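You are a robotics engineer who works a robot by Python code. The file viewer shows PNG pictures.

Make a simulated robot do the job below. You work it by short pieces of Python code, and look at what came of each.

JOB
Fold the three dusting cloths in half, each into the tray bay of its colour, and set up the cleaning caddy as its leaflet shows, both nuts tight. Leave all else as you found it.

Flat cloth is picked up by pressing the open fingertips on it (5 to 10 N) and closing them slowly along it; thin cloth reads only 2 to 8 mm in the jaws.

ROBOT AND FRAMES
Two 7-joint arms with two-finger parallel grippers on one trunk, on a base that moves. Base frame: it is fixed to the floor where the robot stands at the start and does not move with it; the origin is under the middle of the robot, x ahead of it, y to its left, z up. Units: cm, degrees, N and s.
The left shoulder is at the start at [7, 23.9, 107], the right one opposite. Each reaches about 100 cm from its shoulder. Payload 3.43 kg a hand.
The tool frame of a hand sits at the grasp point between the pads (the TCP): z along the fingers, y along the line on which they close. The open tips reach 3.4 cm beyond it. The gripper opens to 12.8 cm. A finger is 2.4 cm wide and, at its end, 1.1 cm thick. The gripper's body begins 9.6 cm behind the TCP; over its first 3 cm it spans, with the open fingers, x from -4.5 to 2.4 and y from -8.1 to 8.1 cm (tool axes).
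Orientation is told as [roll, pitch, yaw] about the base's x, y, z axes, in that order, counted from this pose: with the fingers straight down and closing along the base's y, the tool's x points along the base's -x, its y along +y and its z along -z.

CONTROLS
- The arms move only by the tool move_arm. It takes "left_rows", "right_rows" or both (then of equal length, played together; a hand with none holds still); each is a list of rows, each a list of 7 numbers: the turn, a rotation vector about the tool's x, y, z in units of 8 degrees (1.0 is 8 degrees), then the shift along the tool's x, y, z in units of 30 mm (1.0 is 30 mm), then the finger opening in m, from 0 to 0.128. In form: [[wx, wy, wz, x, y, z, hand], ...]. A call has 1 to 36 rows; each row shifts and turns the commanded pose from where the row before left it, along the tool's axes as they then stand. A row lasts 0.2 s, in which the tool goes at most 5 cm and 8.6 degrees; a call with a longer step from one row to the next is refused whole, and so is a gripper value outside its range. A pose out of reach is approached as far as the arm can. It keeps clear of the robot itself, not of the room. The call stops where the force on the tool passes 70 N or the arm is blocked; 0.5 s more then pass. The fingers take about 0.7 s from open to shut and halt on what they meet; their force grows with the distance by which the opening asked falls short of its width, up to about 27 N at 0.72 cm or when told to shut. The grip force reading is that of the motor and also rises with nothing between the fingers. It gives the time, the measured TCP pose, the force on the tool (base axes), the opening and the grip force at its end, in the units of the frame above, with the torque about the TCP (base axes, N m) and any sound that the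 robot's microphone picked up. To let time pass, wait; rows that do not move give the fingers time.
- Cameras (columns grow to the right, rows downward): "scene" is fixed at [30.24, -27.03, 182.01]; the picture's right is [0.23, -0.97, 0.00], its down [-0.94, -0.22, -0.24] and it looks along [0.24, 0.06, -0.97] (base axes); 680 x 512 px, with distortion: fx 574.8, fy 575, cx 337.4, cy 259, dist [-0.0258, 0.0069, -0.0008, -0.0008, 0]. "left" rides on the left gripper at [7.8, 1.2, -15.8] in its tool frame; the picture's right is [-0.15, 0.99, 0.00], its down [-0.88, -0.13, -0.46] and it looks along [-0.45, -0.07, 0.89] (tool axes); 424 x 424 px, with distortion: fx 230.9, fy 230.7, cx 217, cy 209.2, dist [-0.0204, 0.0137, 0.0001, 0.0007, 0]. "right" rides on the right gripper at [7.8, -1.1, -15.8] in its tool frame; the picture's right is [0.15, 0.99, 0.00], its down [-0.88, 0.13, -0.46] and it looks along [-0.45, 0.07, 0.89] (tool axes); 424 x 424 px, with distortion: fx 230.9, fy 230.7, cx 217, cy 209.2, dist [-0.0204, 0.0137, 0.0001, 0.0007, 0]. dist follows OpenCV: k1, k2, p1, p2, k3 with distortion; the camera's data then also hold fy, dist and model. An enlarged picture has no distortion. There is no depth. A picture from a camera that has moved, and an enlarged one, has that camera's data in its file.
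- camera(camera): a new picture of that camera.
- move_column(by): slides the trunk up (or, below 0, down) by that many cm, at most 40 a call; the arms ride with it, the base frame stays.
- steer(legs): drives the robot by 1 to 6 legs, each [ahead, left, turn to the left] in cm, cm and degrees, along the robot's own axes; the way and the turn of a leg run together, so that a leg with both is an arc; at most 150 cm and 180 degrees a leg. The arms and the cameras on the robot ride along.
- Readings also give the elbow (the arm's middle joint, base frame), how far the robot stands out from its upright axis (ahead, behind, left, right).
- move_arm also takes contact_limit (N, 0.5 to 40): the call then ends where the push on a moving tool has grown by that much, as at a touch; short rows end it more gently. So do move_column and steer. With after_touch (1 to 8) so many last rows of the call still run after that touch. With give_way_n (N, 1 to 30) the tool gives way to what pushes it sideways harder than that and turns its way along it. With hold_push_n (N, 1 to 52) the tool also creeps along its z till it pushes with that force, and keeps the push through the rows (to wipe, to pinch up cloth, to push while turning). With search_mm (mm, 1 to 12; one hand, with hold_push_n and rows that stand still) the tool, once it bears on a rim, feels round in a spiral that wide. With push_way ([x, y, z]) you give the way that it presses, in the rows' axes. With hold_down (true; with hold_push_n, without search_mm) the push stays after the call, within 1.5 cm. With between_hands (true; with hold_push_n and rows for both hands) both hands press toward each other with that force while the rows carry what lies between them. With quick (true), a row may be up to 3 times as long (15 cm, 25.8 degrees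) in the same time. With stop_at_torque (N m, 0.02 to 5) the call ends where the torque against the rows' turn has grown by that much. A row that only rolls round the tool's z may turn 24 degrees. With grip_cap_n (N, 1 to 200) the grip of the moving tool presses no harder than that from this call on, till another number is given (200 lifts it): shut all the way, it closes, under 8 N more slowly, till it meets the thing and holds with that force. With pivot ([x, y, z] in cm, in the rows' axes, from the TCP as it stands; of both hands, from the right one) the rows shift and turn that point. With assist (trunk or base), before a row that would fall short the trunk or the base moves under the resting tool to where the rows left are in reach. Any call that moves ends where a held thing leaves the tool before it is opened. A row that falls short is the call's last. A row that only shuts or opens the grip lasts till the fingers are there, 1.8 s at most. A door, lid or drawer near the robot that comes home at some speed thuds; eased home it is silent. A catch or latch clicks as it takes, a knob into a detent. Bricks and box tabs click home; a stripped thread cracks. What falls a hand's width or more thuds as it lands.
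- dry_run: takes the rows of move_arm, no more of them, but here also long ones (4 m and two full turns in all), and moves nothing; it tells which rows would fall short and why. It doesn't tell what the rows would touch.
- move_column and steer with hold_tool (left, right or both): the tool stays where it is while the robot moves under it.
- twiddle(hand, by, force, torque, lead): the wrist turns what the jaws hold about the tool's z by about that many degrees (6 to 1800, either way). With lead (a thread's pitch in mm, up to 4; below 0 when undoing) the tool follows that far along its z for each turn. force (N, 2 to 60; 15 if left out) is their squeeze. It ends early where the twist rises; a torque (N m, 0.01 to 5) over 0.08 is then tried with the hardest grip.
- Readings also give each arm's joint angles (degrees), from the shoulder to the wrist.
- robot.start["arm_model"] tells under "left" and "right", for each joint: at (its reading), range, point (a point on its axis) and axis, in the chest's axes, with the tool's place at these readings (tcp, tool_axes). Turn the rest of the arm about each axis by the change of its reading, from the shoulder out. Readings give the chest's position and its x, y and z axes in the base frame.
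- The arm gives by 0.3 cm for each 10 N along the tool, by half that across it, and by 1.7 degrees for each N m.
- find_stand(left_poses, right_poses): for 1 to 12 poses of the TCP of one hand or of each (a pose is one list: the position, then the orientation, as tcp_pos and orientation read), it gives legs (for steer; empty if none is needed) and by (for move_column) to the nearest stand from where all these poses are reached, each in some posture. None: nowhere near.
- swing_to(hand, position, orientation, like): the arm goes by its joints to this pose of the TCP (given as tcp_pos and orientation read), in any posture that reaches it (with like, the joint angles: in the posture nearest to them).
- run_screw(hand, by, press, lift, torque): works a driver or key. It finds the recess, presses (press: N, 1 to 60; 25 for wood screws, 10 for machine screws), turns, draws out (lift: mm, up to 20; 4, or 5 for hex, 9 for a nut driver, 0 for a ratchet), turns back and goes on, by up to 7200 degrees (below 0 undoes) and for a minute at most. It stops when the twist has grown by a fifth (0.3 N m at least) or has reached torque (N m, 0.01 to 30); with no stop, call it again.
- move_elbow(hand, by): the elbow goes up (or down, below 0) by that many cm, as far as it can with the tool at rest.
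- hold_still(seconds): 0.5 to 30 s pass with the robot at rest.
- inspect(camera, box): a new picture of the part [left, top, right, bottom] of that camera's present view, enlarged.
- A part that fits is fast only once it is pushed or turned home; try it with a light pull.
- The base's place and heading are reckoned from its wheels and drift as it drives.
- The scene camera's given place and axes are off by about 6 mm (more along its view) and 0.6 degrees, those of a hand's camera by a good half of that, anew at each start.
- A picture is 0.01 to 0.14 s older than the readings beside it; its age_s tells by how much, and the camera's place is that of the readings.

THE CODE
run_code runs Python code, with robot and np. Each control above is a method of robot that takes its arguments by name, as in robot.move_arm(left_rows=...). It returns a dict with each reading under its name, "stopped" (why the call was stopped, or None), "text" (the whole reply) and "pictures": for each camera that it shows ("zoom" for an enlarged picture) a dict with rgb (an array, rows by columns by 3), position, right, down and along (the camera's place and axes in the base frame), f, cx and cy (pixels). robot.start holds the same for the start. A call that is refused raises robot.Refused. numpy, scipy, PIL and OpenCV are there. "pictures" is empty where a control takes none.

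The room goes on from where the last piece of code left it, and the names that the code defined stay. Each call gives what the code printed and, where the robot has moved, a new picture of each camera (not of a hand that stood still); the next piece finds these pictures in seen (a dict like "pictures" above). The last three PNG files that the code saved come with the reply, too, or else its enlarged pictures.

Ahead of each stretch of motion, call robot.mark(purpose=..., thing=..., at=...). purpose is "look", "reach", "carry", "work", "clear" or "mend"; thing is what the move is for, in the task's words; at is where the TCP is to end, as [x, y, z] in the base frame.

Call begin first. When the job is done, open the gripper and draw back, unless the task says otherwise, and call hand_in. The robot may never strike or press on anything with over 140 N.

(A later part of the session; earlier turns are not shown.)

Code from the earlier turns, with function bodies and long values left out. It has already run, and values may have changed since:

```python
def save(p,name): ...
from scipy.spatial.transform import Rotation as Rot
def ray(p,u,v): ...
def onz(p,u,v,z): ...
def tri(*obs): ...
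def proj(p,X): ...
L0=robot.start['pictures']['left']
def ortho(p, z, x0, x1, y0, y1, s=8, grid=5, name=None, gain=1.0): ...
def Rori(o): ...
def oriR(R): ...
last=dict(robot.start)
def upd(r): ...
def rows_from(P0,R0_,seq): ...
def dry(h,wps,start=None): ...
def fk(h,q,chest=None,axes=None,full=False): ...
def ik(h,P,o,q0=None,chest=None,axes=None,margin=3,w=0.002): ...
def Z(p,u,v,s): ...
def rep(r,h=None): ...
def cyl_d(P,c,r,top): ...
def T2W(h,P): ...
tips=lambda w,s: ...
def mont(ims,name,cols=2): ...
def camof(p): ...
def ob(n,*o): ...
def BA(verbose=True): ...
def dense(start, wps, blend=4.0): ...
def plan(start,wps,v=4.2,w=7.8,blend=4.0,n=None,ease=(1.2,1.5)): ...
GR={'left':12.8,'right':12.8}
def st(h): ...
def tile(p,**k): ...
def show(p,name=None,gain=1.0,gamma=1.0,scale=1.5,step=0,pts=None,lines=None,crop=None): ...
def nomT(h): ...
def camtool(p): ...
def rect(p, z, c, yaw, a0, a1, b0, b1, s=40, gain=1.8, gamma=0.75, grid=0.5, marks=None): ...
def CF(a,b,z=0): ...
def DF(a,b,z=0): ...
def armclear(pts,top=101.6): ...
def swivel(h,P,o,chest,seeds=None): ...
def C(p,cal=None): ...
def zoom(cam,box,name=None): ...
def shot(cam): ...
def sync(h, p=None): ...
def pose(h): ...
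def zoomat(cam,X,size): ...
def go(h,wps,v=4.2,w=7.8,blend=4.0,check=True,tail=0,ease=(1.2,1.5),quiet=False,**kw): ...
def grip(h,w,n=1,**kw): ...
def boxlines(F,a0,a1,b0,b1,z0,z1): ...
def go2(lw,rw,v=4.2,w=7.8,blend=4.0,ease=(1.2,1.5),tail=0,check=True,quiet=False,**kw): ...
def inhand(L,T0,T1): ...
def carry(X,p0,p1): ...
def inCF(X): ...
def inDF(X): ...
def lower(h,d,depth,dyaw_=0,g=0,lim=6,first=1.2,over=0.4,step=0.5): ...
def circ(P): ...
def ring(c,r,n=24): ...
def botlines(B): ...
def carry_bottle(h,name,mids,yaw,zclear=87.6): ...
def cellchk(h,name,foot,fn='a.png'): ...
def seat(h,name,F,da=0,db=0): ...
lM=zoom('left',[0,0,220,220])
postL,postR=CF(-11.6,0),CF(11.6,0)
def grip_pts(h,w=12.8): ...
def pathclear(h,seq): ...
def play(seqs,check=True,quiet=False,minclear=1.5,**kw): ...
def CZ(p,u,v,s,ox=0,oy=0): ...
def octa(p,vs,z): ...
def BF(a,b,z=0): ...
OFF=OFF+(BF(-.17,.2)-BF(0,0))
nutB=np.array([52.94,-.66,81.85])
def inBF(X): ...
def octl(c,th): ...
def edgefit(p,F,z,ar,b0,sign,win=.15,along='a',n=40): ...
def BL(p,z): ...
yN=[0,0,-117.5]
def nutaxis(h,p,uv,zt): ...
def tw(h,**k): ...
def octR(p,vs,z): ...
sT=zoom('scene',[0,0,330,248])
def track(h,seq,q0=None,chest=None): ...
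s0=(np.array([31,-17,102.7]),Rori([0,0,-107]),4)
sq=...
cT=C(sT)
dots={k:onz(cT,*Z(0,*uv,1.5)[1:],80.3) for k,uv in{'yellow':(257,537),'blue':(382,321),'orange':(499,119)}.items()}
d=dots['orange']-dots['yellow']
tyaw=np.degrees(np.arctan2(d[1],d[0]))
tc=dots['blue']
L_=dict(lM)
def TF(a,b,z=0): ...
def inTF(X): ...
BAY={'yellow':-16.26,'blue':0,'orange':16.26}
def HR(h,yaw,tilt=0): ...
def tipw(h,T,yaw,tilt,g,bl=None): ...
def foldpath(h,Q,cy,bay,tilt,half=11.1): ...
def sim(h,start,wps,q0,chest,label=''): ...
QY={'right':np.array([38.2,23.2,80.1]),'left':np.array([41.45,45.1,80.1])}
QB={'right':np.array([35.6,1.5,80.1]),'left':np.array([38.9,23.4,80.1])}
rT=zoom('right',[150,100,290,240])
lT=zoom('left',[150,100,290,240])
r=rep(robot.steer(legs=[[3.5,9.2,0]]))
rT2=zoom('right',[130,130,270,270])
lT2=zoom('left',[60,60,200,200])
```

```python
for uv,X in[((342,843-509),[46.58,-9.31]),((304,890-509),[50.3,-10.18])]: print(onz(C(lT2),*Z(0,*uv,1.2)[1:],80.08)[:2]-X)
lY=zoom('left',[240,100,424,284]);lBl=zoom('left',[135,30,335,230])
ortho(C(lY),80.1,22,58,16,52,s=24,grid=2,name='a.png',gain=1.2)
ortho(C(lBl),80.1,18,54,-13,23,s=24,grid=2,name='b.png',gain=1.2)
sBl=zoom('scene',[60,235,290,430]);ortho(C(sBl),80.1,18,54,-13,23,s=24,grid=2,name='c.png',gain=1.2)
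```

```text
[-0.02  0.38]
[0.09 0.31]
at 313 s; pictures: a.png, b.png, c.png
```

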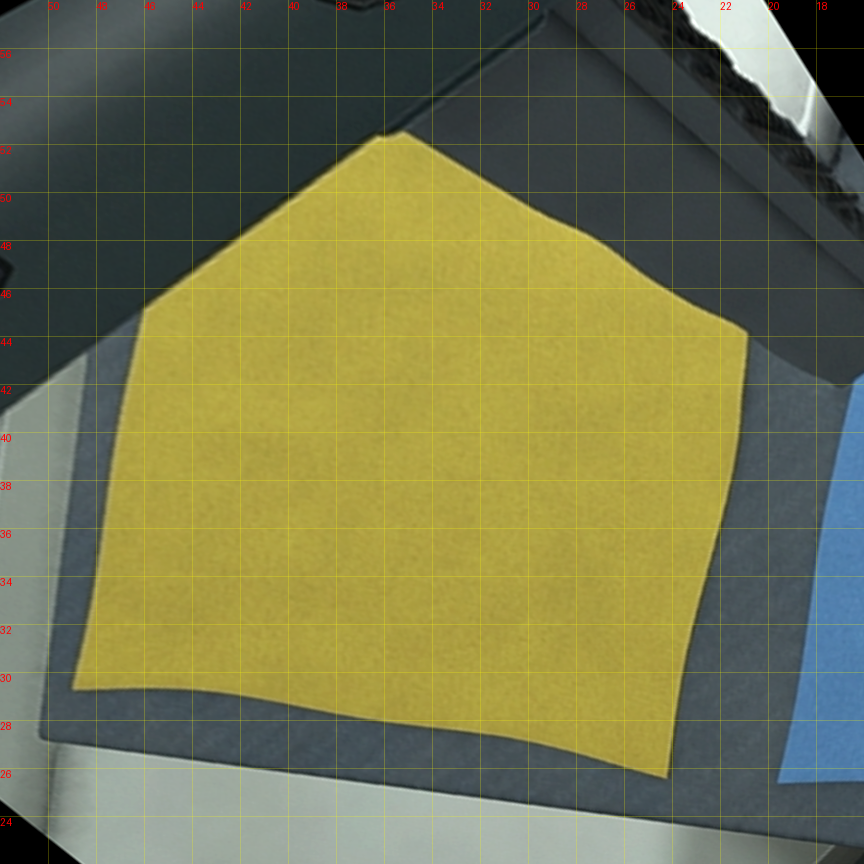

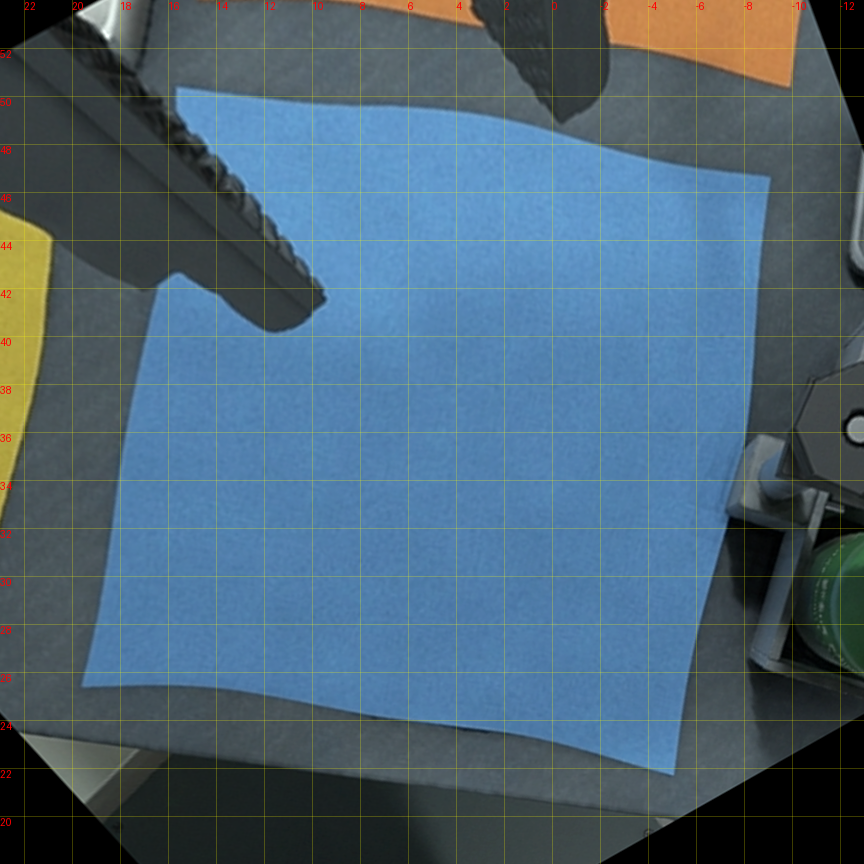

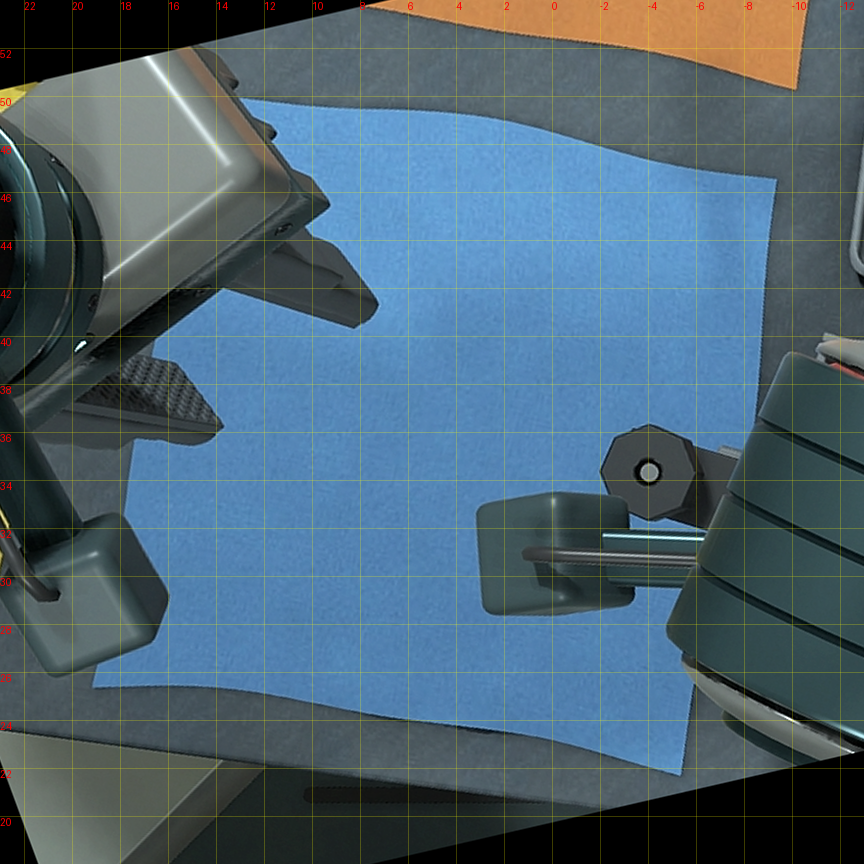

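```python
OFF=OFF+[0.03,0.33,0];sync('left');sync('right')
OBST={'postL':lambda:(postL,1.9,102.2),'postR':lambda:(postR,1.9,102.2),'mid':lambda:(CF(0,0),7,100.2),'midL':lambda:(CF(-6,0),6.5,100.2),'midR':lambda:(CF(6,0),6.5,100.2)}
QY={'right':np.array([38.15,22.6,80.1]),'left':np.array([41.45,45.0,80.1])};cyY=-8.4
def plan2(W,v=4.2,w=7.8,blend=4.0,ease=(1.2,1.5)):
    n=max(len(plan(st(h),W[h],v,w,blend,ease=ease)) for h in W)
    return {h:plan(st(h),W[h],v,w,blend,n=n,ease=ease) for h in W}
def handgap(S):
    g=[]
    for a,b in zip(S['left'],S['right']):
        A=grip_pts('left',max(a[2],1))@a[1].T+a[0];B=grip_pts('right',max(b[2],1))@b[1].T+b[0]
        g.append(np.linalg.norm(A[::2,None]-B[None,::2],axis=2).min())
    return round(min(g),1)
def armchk(S):
    for h,s in S.items():
        t=track(h,s);print(h,'ik err %.2f'%max(x[1] for x in t),'arm clear %.1f'%min(armclear(x[2],102.2) for x in t),'min elbow z %.0f'%min(x[2][3][2] for x in t),'end q',t[-1][0].round(0))
    if len(S)==2:print('hand gap',handgap(S))
W={'right':[tipw('right',[35,-4,110],-10,0,4.5,6),tipw('right',QY['right']+[0,-1,17],cyY,0,4.6)],'left':[tipw('left',[41,22,110],-35,0,4.5,6),tipw('left',QY['left']+[0,1,17],cyY,0,4.6)]}
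S=plan2(W);armchk(S)
r=play(S)
```

```text
right ik err 0.00 arm clear 10.8 min elbow z 116 end q [ 82.  10. -78. 122. -91. 103.  29.]
left ik err 0.00 arm clear 32.6 min elbow z 122 end q [ 90.  59. -85. 133. -87.  93. -24.]
hand gap 4.6
right rows 14 t=316.7 stop=None pos [ 38.22  21.66 100.32] ori [ -0.26  -0.06 -98.54] err [ 0.07  0.06 -0.18]
   F [0.4, 0.6, 0.3] T [0.02, 0.0, 0.03] w 4.47 gf 0.0 elbow [47.04, -10.34, 120.67] q [88.1, 10.8, -84.0, 122.2, -88.6, 95.8, 30.0] clr 14.5
left rows 14 t=316.7 stop=None pos [ 41.41  45.95 100.24] ori [-0.05  0.04 81.63] err [-0.04 -0.05 -0.26]
   F [0.0, 0.3, -0.1] T [-0.01, -0.03, -0.02] w 4.59 gf 0.0 elbow [28.32, 77.87, 121.54] q [88.7, 59.8, -83.7, 134.0, -87.2, 94.1, -24.2] clr 55.1
at 317 s; pictures: scene, right, left
```

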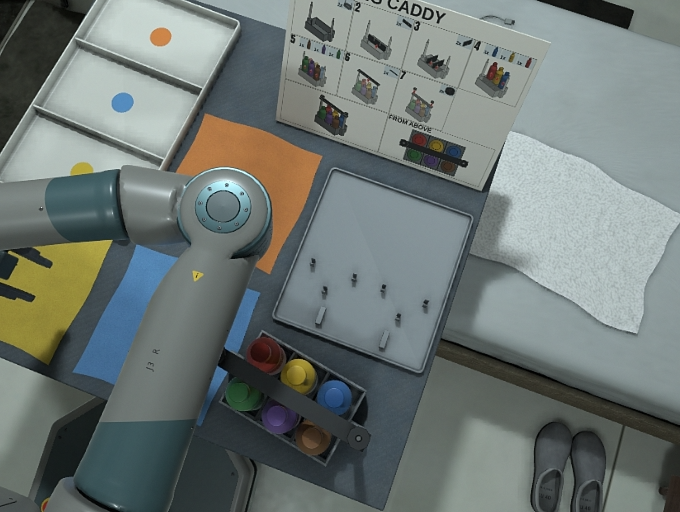

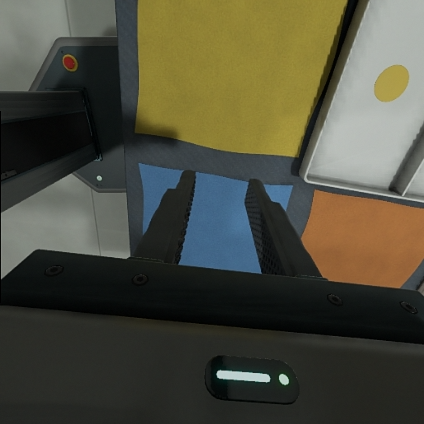

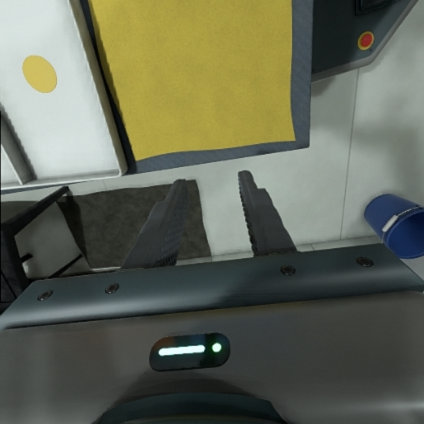

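```python
rY=zoom('right',[115,10,325,220]);lY=zoom('left',[105,0,315,210])
mont([ortho(C(lY),80.1,26,58,36,52,s=28,grid=2,gain=1.2),ortho(C(rY),80.1,22,54,16,32,s=28,grid=2,gain=1.6)],'a.png')
print('wall',onz(C(shot('left')),330,243,0))
W={h:[tipw(h,QY[h]+[0,0,6],cyY,0,4.6,2),tipw(h,QY[h]+[0,0,.7],cyY,0,4.6)] for h in QY}
S=plan2(W,v=3.5,ease=(1.2,2.5));armchk(S)
print(robot.dry_run(**{h+'_rows':rows_from(*pose(h),s) for h,s in S.items()})['text'])
```

```text
wall [ -4.52 138.48   0.  ]
right ik err 0.00 arm clear 5.8 min elbow z 110 end q [  75.   11.  -97.  118. -108.   88.   26.]
left ik err 0.00 arm clear 49.4 min elbow z 113 end q [  72.   56.  -93.  129. -109.   83.  -23.]
hand gap 2.6
every row is in reach
at 317 s; pictures: scene, a.png
```

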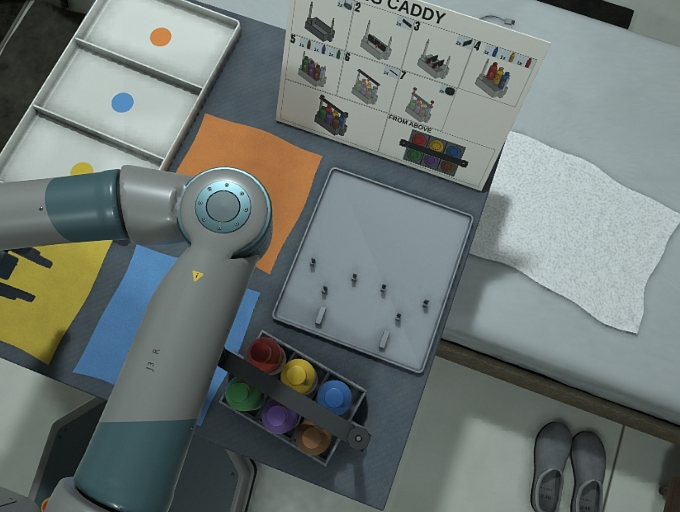

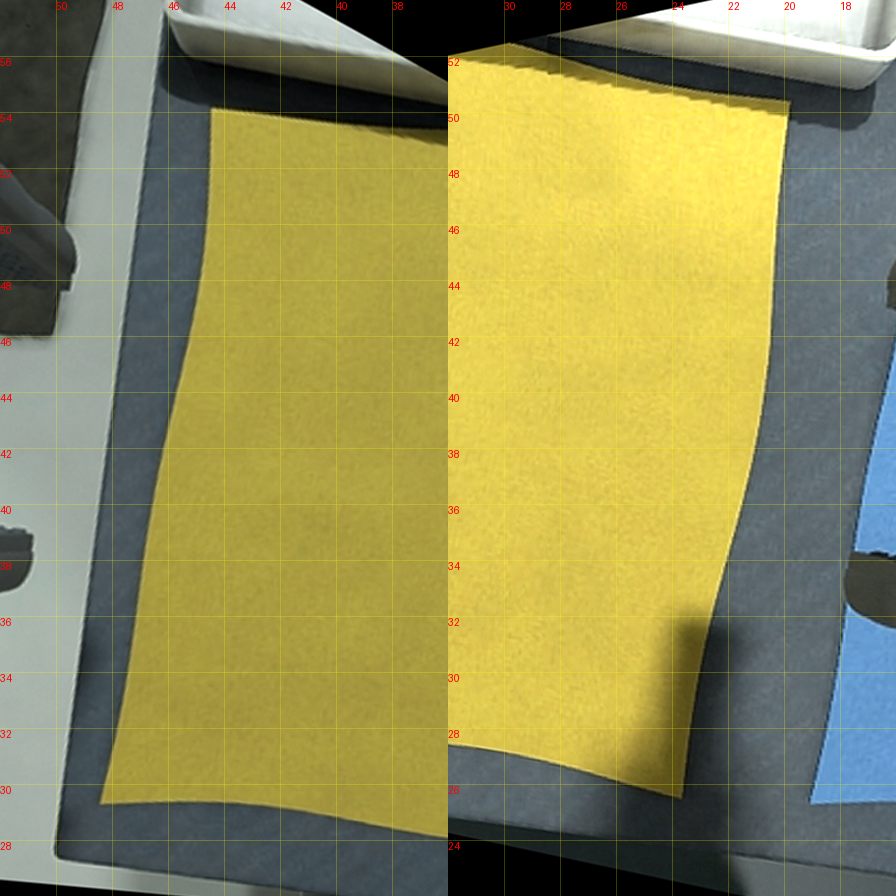

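```python
QY={'right':np.array([38.15,22.45,80.1]),'left':np.array([41.5,44.9,80.1])}
W={h:[tipw(h,QY[h]+[0,0,6],cyY,0,4.6,2),tipw(h,QY[h]+[0,0,.55],cyY,0,4.6)] for h in QY}
r=play(plan2(W,v=3.5,ease=(1.2,3)))
def pinch(hs,w0=4.6,n=9,push=7):
    rows={h+'_rows':[[0]*6+[w0/100]]*5+[[0]*6+[float(w)/100] for w in np.linspace(w0,0,n+1)[1:]]+[[0]*7]*2 for h in hs}
    r=robot.move_arm(**rows,hold_push_n=push);upd(r)
    for h in hs:
        GR[h]=0;P,R=sync(h);print(h,P,oriR(R),'F',r[h+'_ft_force'],'w',r[h+'_grip_width'],r[h+'_grasp_force'])
    print(r['stopped'],r['clock']);return r
robot.mark(purpose='work',thing='yellow cloth',at=list(QY['left']+[0,0,3.4]))
r=pinch(['left','right'])
mont([show(zoom('left',[90,20,340,270]),gain=1.5,gamma=.8,scale=1.5),show(zoom('right',[90,20,340,270]),gain=2,gamma=.8,scale=1.5)],'a.png')
```

```text
right rows 7 t=318.5 stop=None pos [38.25 22.32 84.12] ori [  0.19  -0.02 -98.13] err [ 0.1  -0.13  0.07]
   F [-0.7, -0.3, -0.7] T [0.0, 0.02, -0.01] w 4.47 gf 0.1 elbow [45.49, -10.15, 110.08] q [74.9, 10.5, -97.7, 117.5, -108.4, 87.9, 26.5] clr 6.6
left rows 7 t=318.5 stop=None pos [41.59 44.82 84.24] ori [-0.03  0.05 81.56] err [ 0.09 -0.08  0.19]
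   F [0.6, 0.1, 0.3] T [0.02, -0.02, 0.02] w 4.59 gf 0.1 elbow [29.0, 76.53, 113.9] q [72.3, 56.8, -93.4, 129.5, -109.5, 82.3, -24.1] clr 50.1
left [41.64 44.83 83.54] [-0.11  0.05 81.68] F [1.2, -0.2, 7.7] w 0.39 3.0
right [38.27 22.35 83.56] [  0.58   0.09 -98.25] F [2.8, 0.3, 5.7] w 0.23 27.1
None 326.8
at 327 s; pictures: scene, right, left, a.png
```

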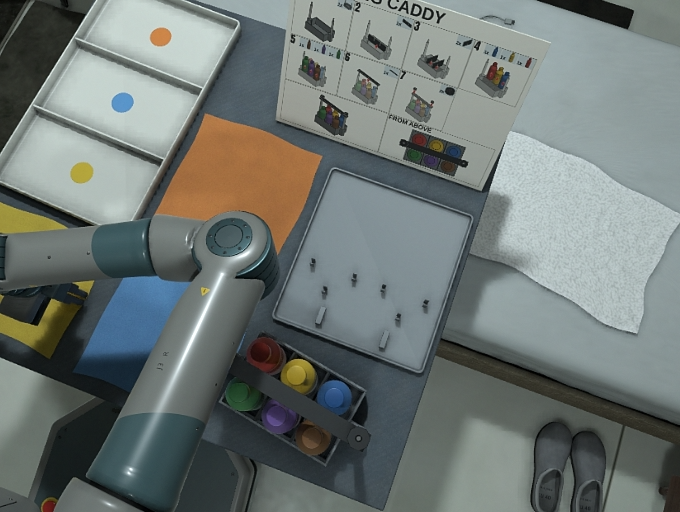

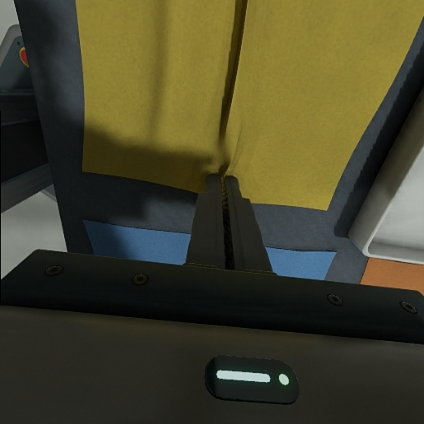

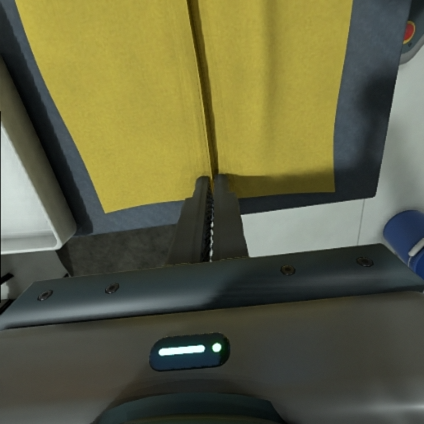

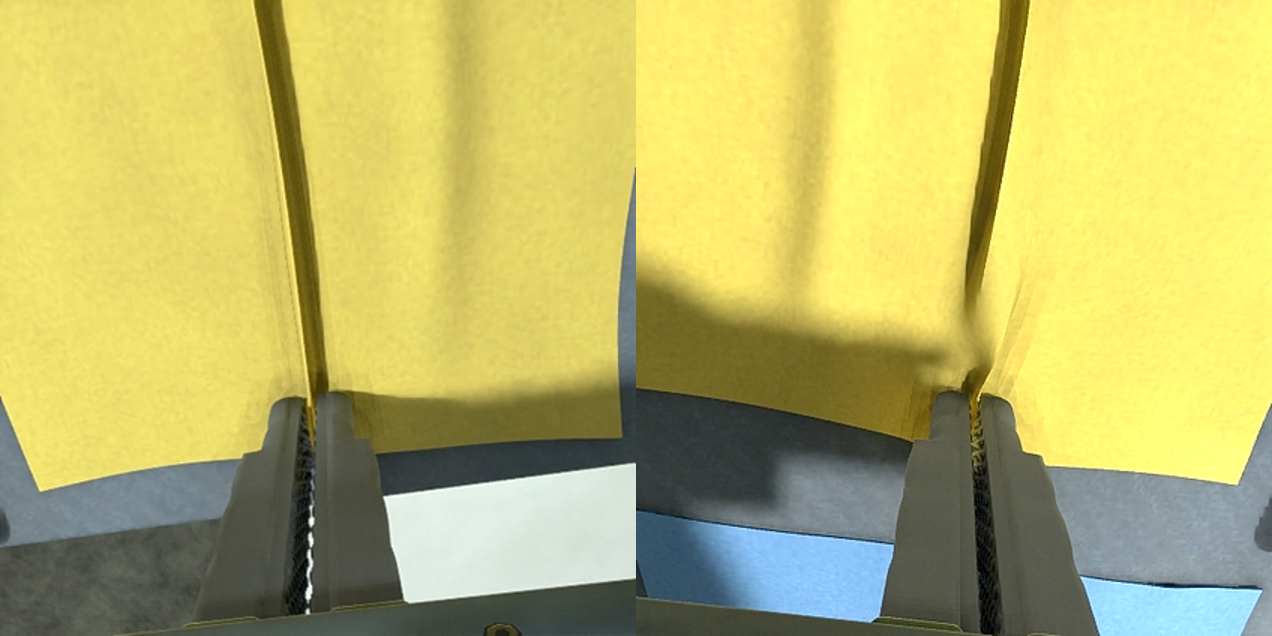

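```python
r=upd(robot.move_arm(left_rows=[[0]*7]*2));print(r['left_grip_width'],r['left_grasp_force'],r['left_ft_force']);sync('left');sync('right')
pl_,pr_=shot('left'),shot('right')
eb_=np.array([np.cos(np.radians(cyY)),np.sin(np.radians(cyY)),0])
print('left',[(onz(C(pl_),*uv,80.1)-pose('left')[0])@eb_ for uv in[(105,213),(334,192)]])
print('right',[(onz(C(pr_),*uv,80.1)-pose('right')[0])@eb_ for uv in[(328,210),(82,172)]])
```

```text
0.39 2.6 [1.3, -1.5, 7.9]
left [np.float64(10.817399624834623), np.float64(-10.857773251825419)]
right [np.float64(10.224036348007111), np.float64(-11.864620369248732)]
at 327 s; pictures: scene
```

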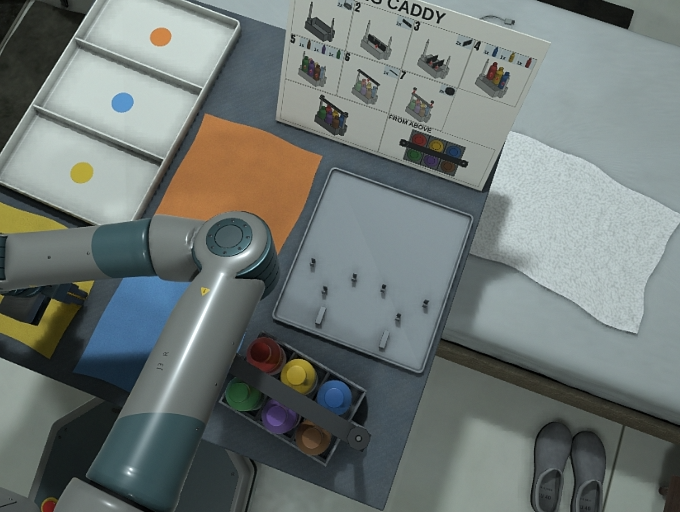

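```python
robot.mark(purpose='carry',thing='yellow cloth',at=list(TF(-11.2,BAY['yellow']-5,84.6)))
S={h:[(pose(h)[0]+[0,0,z],pose(h)[1],0) for z in(.25,.5,.6)] for h in('left','right')}
r=play(S,check=False);print(r['text'][:0])
```

```text
left rows 3 t=328.3 stop=None pos [41.4  44.78 83.82] ori [-0.15  0.09 81.68] err [-0.24 -0.06 -0.33]
   F [0.3, -0.5, -0.1] T [0.0, 0.01, -0.01] w 0.24 gf 26.8 elbow [28.71, 76.5, 113.27] q [71.6, 56.8, -93.2, 129.4, -109.9, 82.2, -24.1] clr 50.0
right rows 3 t=328.3 stop=None pos [38.18 22.22 83.91] ori [  0.23   0.09 -98.22] err [-0.09 -0.12 -0.26]
   F [0.2, 0.2, 0.2] T [0.02, 0.0, -0.01] w 0.23 gf 27.0 elbow [45.48, -10.42, 109.88] q [74.7, 10.6, -97.7, 117.5, -108.8, 87.8, 26.5] clr 6.5
at 328 s; pictures: scene, right
```

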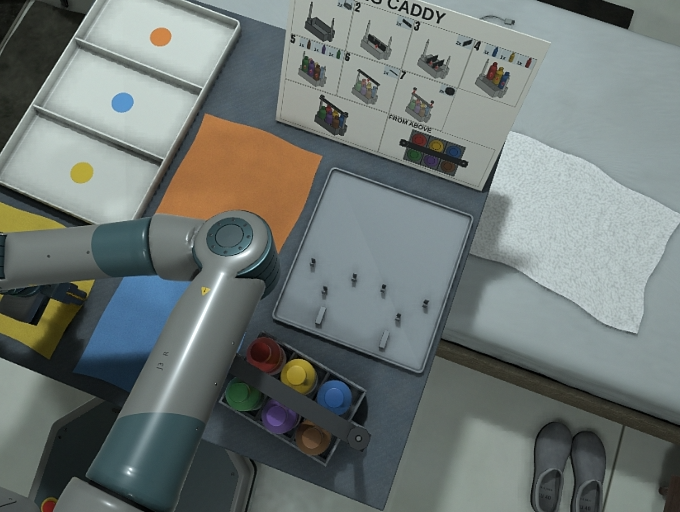

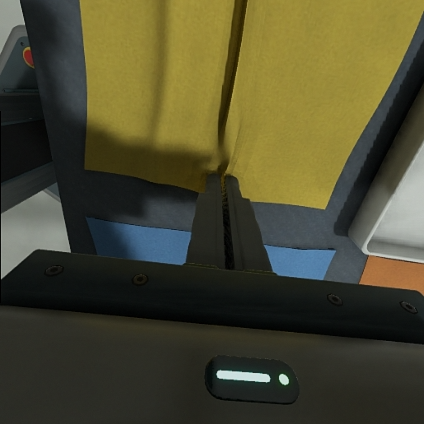

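```python
def tip(h): P,R=pose(h);return P+3.4*R[:,2]
def half(): return np.linalg.norm((tip('left')-tip('right'))[:2])/2
hf=half();print(hf)
SG={'left':-1,'right':1}
b0=BAY['yellow']
W={h:[tipw(h,tip(h)+[0,0,16.8],cyY,0,0,4),tipw(h,TF(SG[h]*hf,b0+6.0,97),tyaw,0,0,2),tipw(h,TF(SG[h]*hf,b0+6.2,94),tyaw,0,0)] for h in SG}
S=plan2(W,v=2.4,ease=(2,4));armchk(S)
r=play(S)
def views(name='a.png',gl=1.4,gr=1.9,box=[50,0,370,290]):
    global vl,vr
    vl,vr=zoom('left',box),zoom('right',box)
    mont([show(vl,gain=gl,gamma=.8,scale=1.5),show(vr,gain=gr,gamma=.8,scale=1.5)],name)
views()
sv=zoom('scene',[0,60,240,240]);show(sv,'b.png',gain=1.2,scale=1.4)
```

```text
11.386962597344853
left ik err 0.00 arm clear 49.2 min elbow z 113 end q [ 87.  30. -86.  75. -93.  92. -56.]
right ik err 0.00 arm clear 6.1 min elbow z 110 end q [ 87.  12. -86.  74. -94.  92. -17.]
hand gap 2.8
left rows 23 t=333.2 stop=None pos [69.67 40.   97.54] ori [ 0.04  0.11 80.11] err [ 0.23 -0.02  0.14]
   F [0.1, 0.3, -0.1] T [0.01, 0.05, 0.04] w 0.24 gf 27.1 elbow [42.75, 61.7, 120.21] q [87.0, 30.9, -84.9, 75.1, -93.5, 92.6, -55.9] clr 56.3
right rows 23 t=333.2 stop=None pos [65.57 17.61 97.28] ori [   0.11    0.05 -100.03] err [ 0.12  0.01 -0.12]
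   F [0.0, 0.0, -1.0] T [0.0, 0.0, 0.01] w 0.23 gf 27.7 elbow [46.83, -10.42, 119.74] q [86.9, 10.9, -85.3, 74.6, -94.4, 92.8, -16.4] clr 13.8
at 334 s; pictures: scene, right, left, a.png, b.png
```

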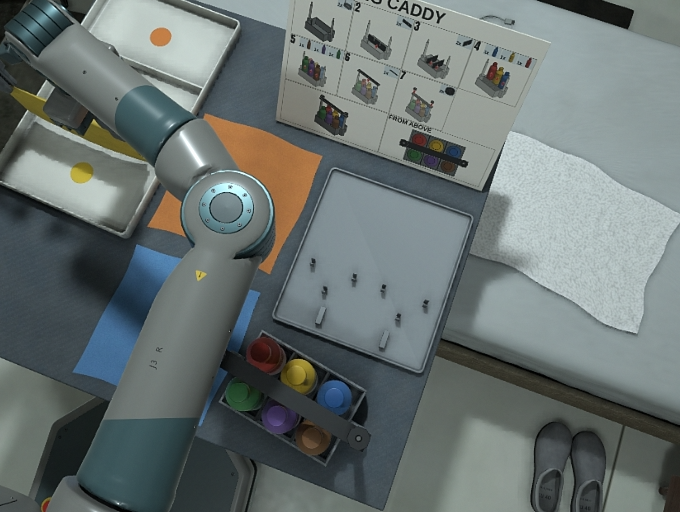

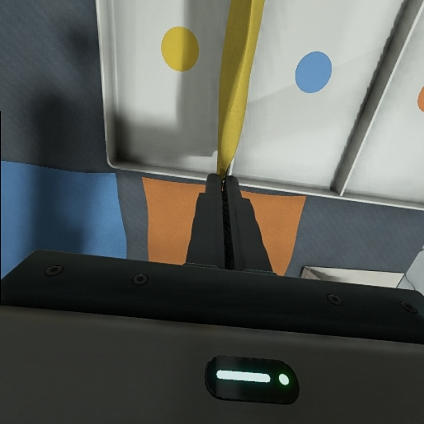

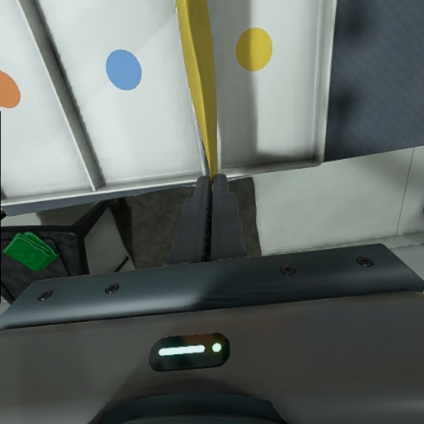

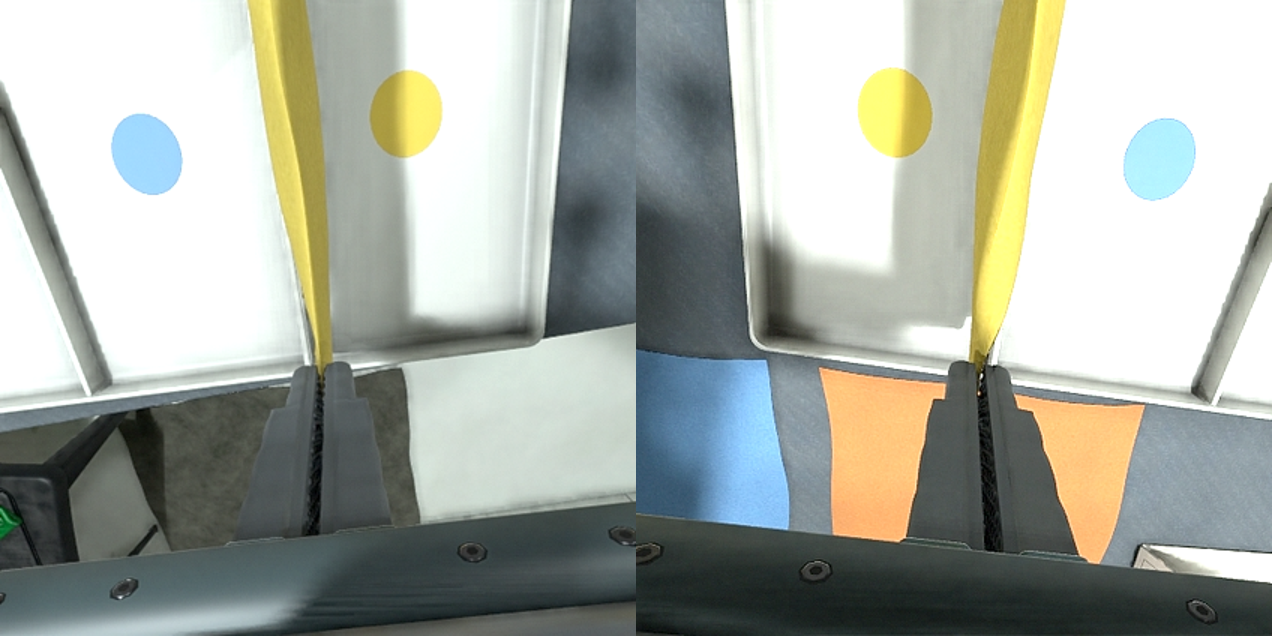

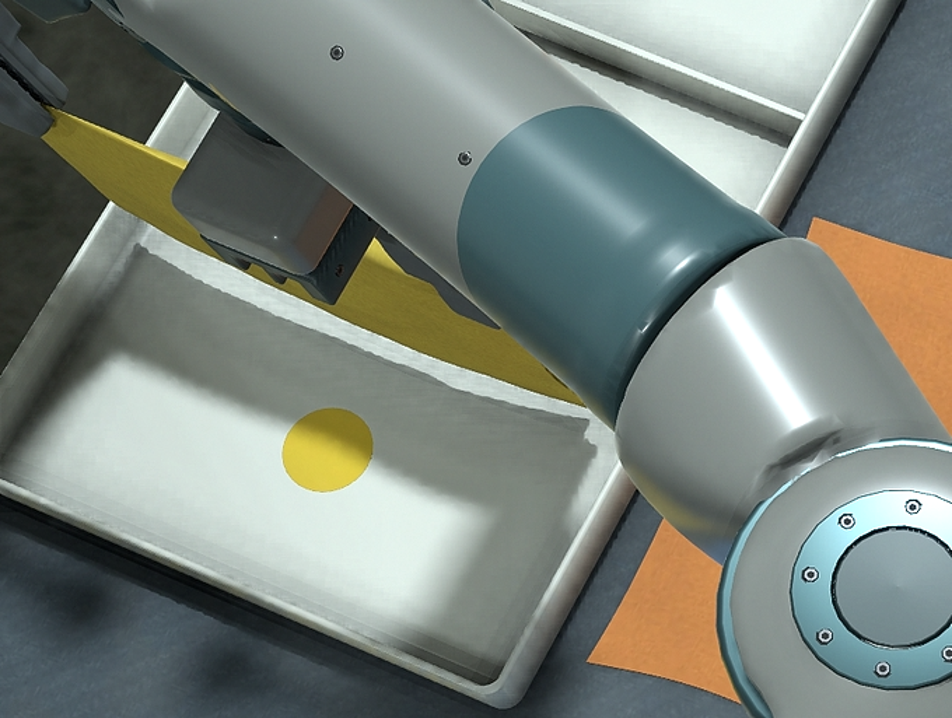

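```python
for uv in[(110,202),(250,285),(430,356),(588,407)]:
    print([inTF(onz(C(sv),*Z(0,*uv,1.4)[1:],z))-[0,b0,0] for z in(82,83,84)])
print(inTF(tip('left'))-[0,b0,0],inTF(tip('right'))-[0,b0,0])
mont([rect(vl,83,TF(0,b0),tyaw,-16,2,-2,12,s=30,grid=1,gain=1.2),rect(vr,83,TF(0,b0),tyaw,-2,16,-2,12,s=30,grid=1,gain=1.5)],'a.png')
```

```text
[array([-15.28,   6.97,  82.  ]), array([-14.52,   6.69,  83.  ]), array([-13.75,   6.41,  84.  ])]
[array([-6.71,  5.77, 82.  ]), array([-6.03,  5.5 , 83.  ]), array([-5.35,  5.23, 84.  ])]
[array([ 3.16,  5.9 , 82.  ]), array([ 3.74,  5.63, 83.  ]), array([ 4.32,  5.37, 84.  ])]
[array([11.41,  6.54, 82.  ]), array([11.91,  6.26, 83.  ]), array([12.41,  5.99, 84.  ])]
[-11.4    6.43  94.14] [11.35  6.32 93.88]
at 334 s; pictures: a.png
```

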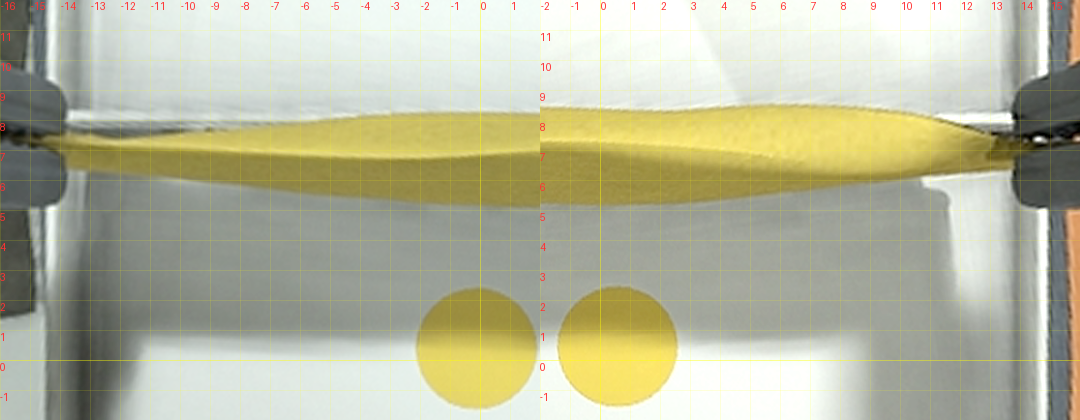

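```python
robot.mark(purpose='work',thing='yellow cloth',at=list(TF(-hf,b0-5.2,84.85)))
LAY=[(5.9,92.0),(3.6,89.8),(-1,85.45),(-5.2,81.45)]
W={h:[tipw(h,TF(SG[h]*hf,b0+b,z),tyaw,0,0,1) for b,z in LAY] for h in SG}
S=plan2(W,v=1.3,ease=(1.5,3));armchk(S)
r=play(S)
views(box=[40,0,400,290])
sv=zoom('scene',[0,60,240,240]);show(sv,'b.png',gain=1.2,scale=1.4)
```

```text
left ik err 0.00 arm clear 51.5 min elbow z 113 end q [  76.   42.  -89.   99. -102.   83.  -42.]
right ik err 0.00 arm clear 7.2 min elbow z 111 end q [  76.   15.  -91.   95. -104.   86.    1.]
hand gap 2.8
left rows 16 t=337.2 stop=None pos [58.08 42.15 84.74] ori [ 0.36 -0.08 79.71] err [-0.15  0.13 -0.11]
   F [-1.1, -0.7, 0.5] T [0.0, -0.01, 0.01] w 0.24 gf 27.0 elbow [37.13, 68.99, 113.6] q [76.1, 42.5, -90.0, 99.1, -101.8, 82.6, -43.0] clr 52.2
right rows 16 t=337.2 stop=None pos [54.   19.54 85.02] ori [  -0.21   -0.1  -100.08] err [-0.22 -0.06  0.17]
   F [0.5, 1.6, 0.3] T [0.01, -0.01, 0.02] w 0.23 gf 27.2 elbow [45.41, -12.46, 111.59] q [76.4, 13.8, -91.4, 94.5, -103.6, 86.5, 1.4] clr 7.9
at 337 s; pictures: scene, right, left, a.png, b.png
```

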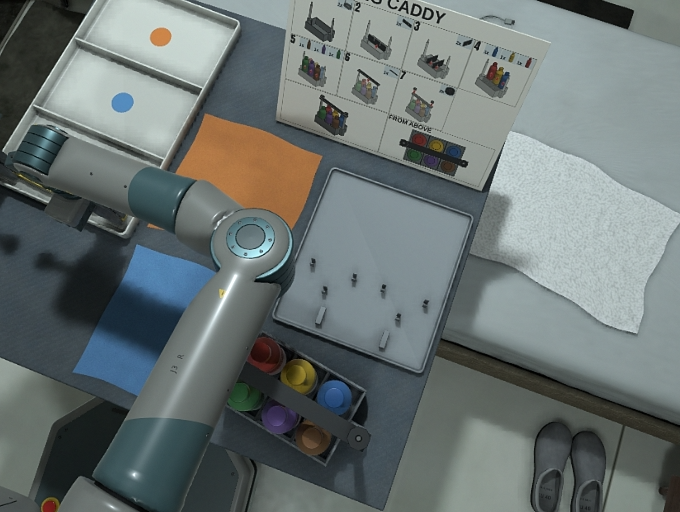

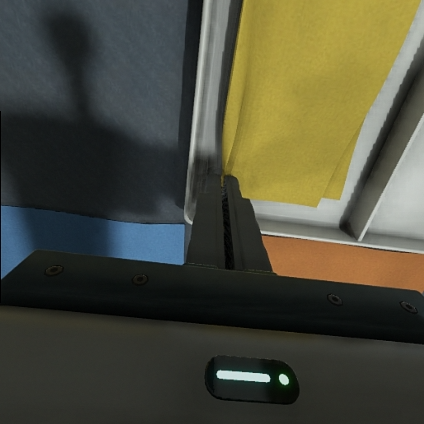

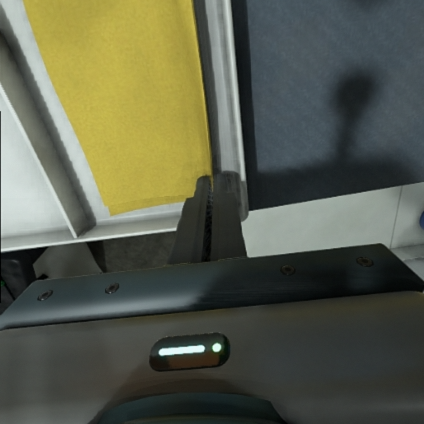

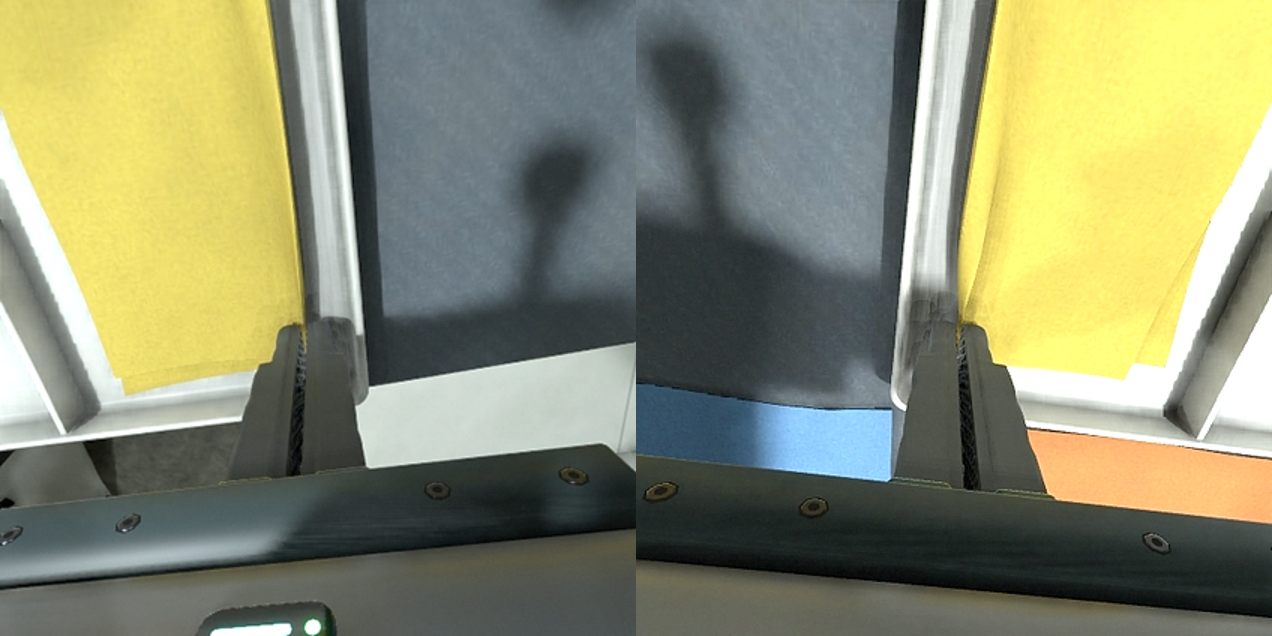

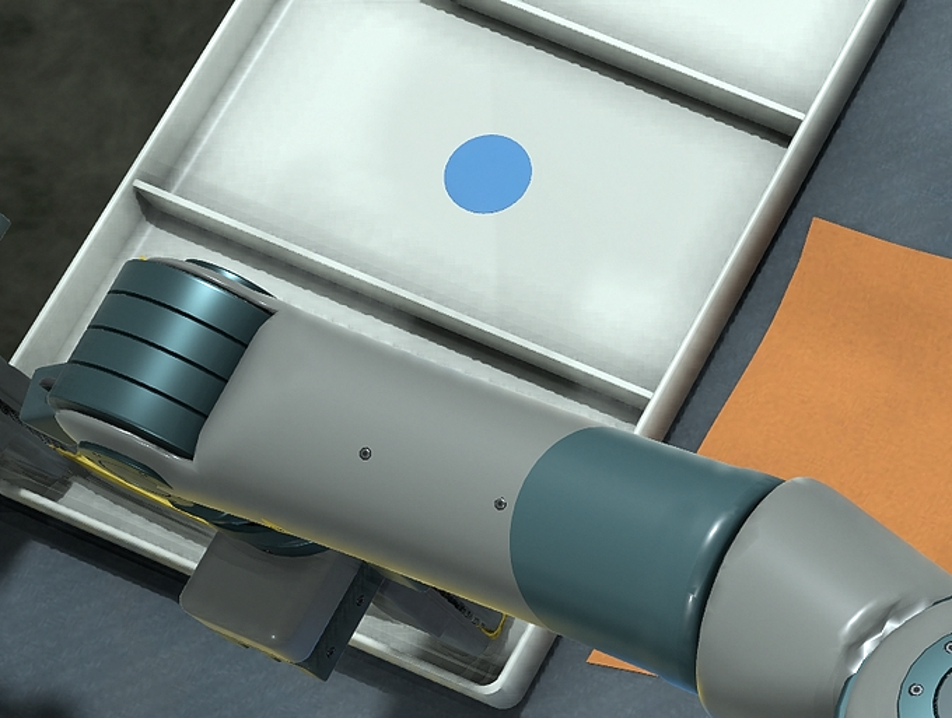

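```python
robot.mark(purpose='clear',thing='yellow cloth',at=list(pose('left')[0]+[0,0,8]))
r=play({h:[(*pose(h),1.8)]*2 for h in SG},check=False,quiet=True)
W={h:[(pose(h)[0]+[0,0,3.5],pose(h)[1],1.8,1.5),(pose(h)[0]+[-1.5,-1.5,10],pose(h)[1],3.0)] for h in SG}
r=play(plan2(W,v=3,ease=(1.5,1)))
views(box=[40,0,400,290])
mont([rect(vl,80.6,TF(0,b0),tyaw,-16,2,-10,10,s=30,grid=1,gain=1.1),rect(vr,80.6,TF(0,b0),tyaw,-2,16,-10,10,s=30,grid=1,gain=1.5)],'b.png')
```

```text
left rows 5 t=339.8 stop=None pos [56.6  40.55 94.67] ori [ 0.15  0.09 79.55] err [-0.09 -0.22 -0.09]
   F [-0.1, 0.7, 1.0] T [-0.01, -0.01, -0.01] w 2.99 gf 0.0 elbow [37.27, 69.27, 118.04] q [83.5, 43.3, -85.8, 105.6, -94.7, 91.0, -38.3] clr 52.4
right rows 5 t=339.8 stop=None pos [52.62 18.14 94.85] ori [   0.07   -0.   -100.16] err [ 0.1   0.12 -0.16]
   F [0.1, -0.2, 0.0] T [0.0, 0.04, -0.01] w 2.95 gf 0.1 elbow [46.01, -14.75, 117.13] q [83.5, 16.5, -86.3, 102.0, -96.0, 93.0, 5.3] clr 12.3
at 340 s; pictures: scene, right, left, a.png, b.png
```

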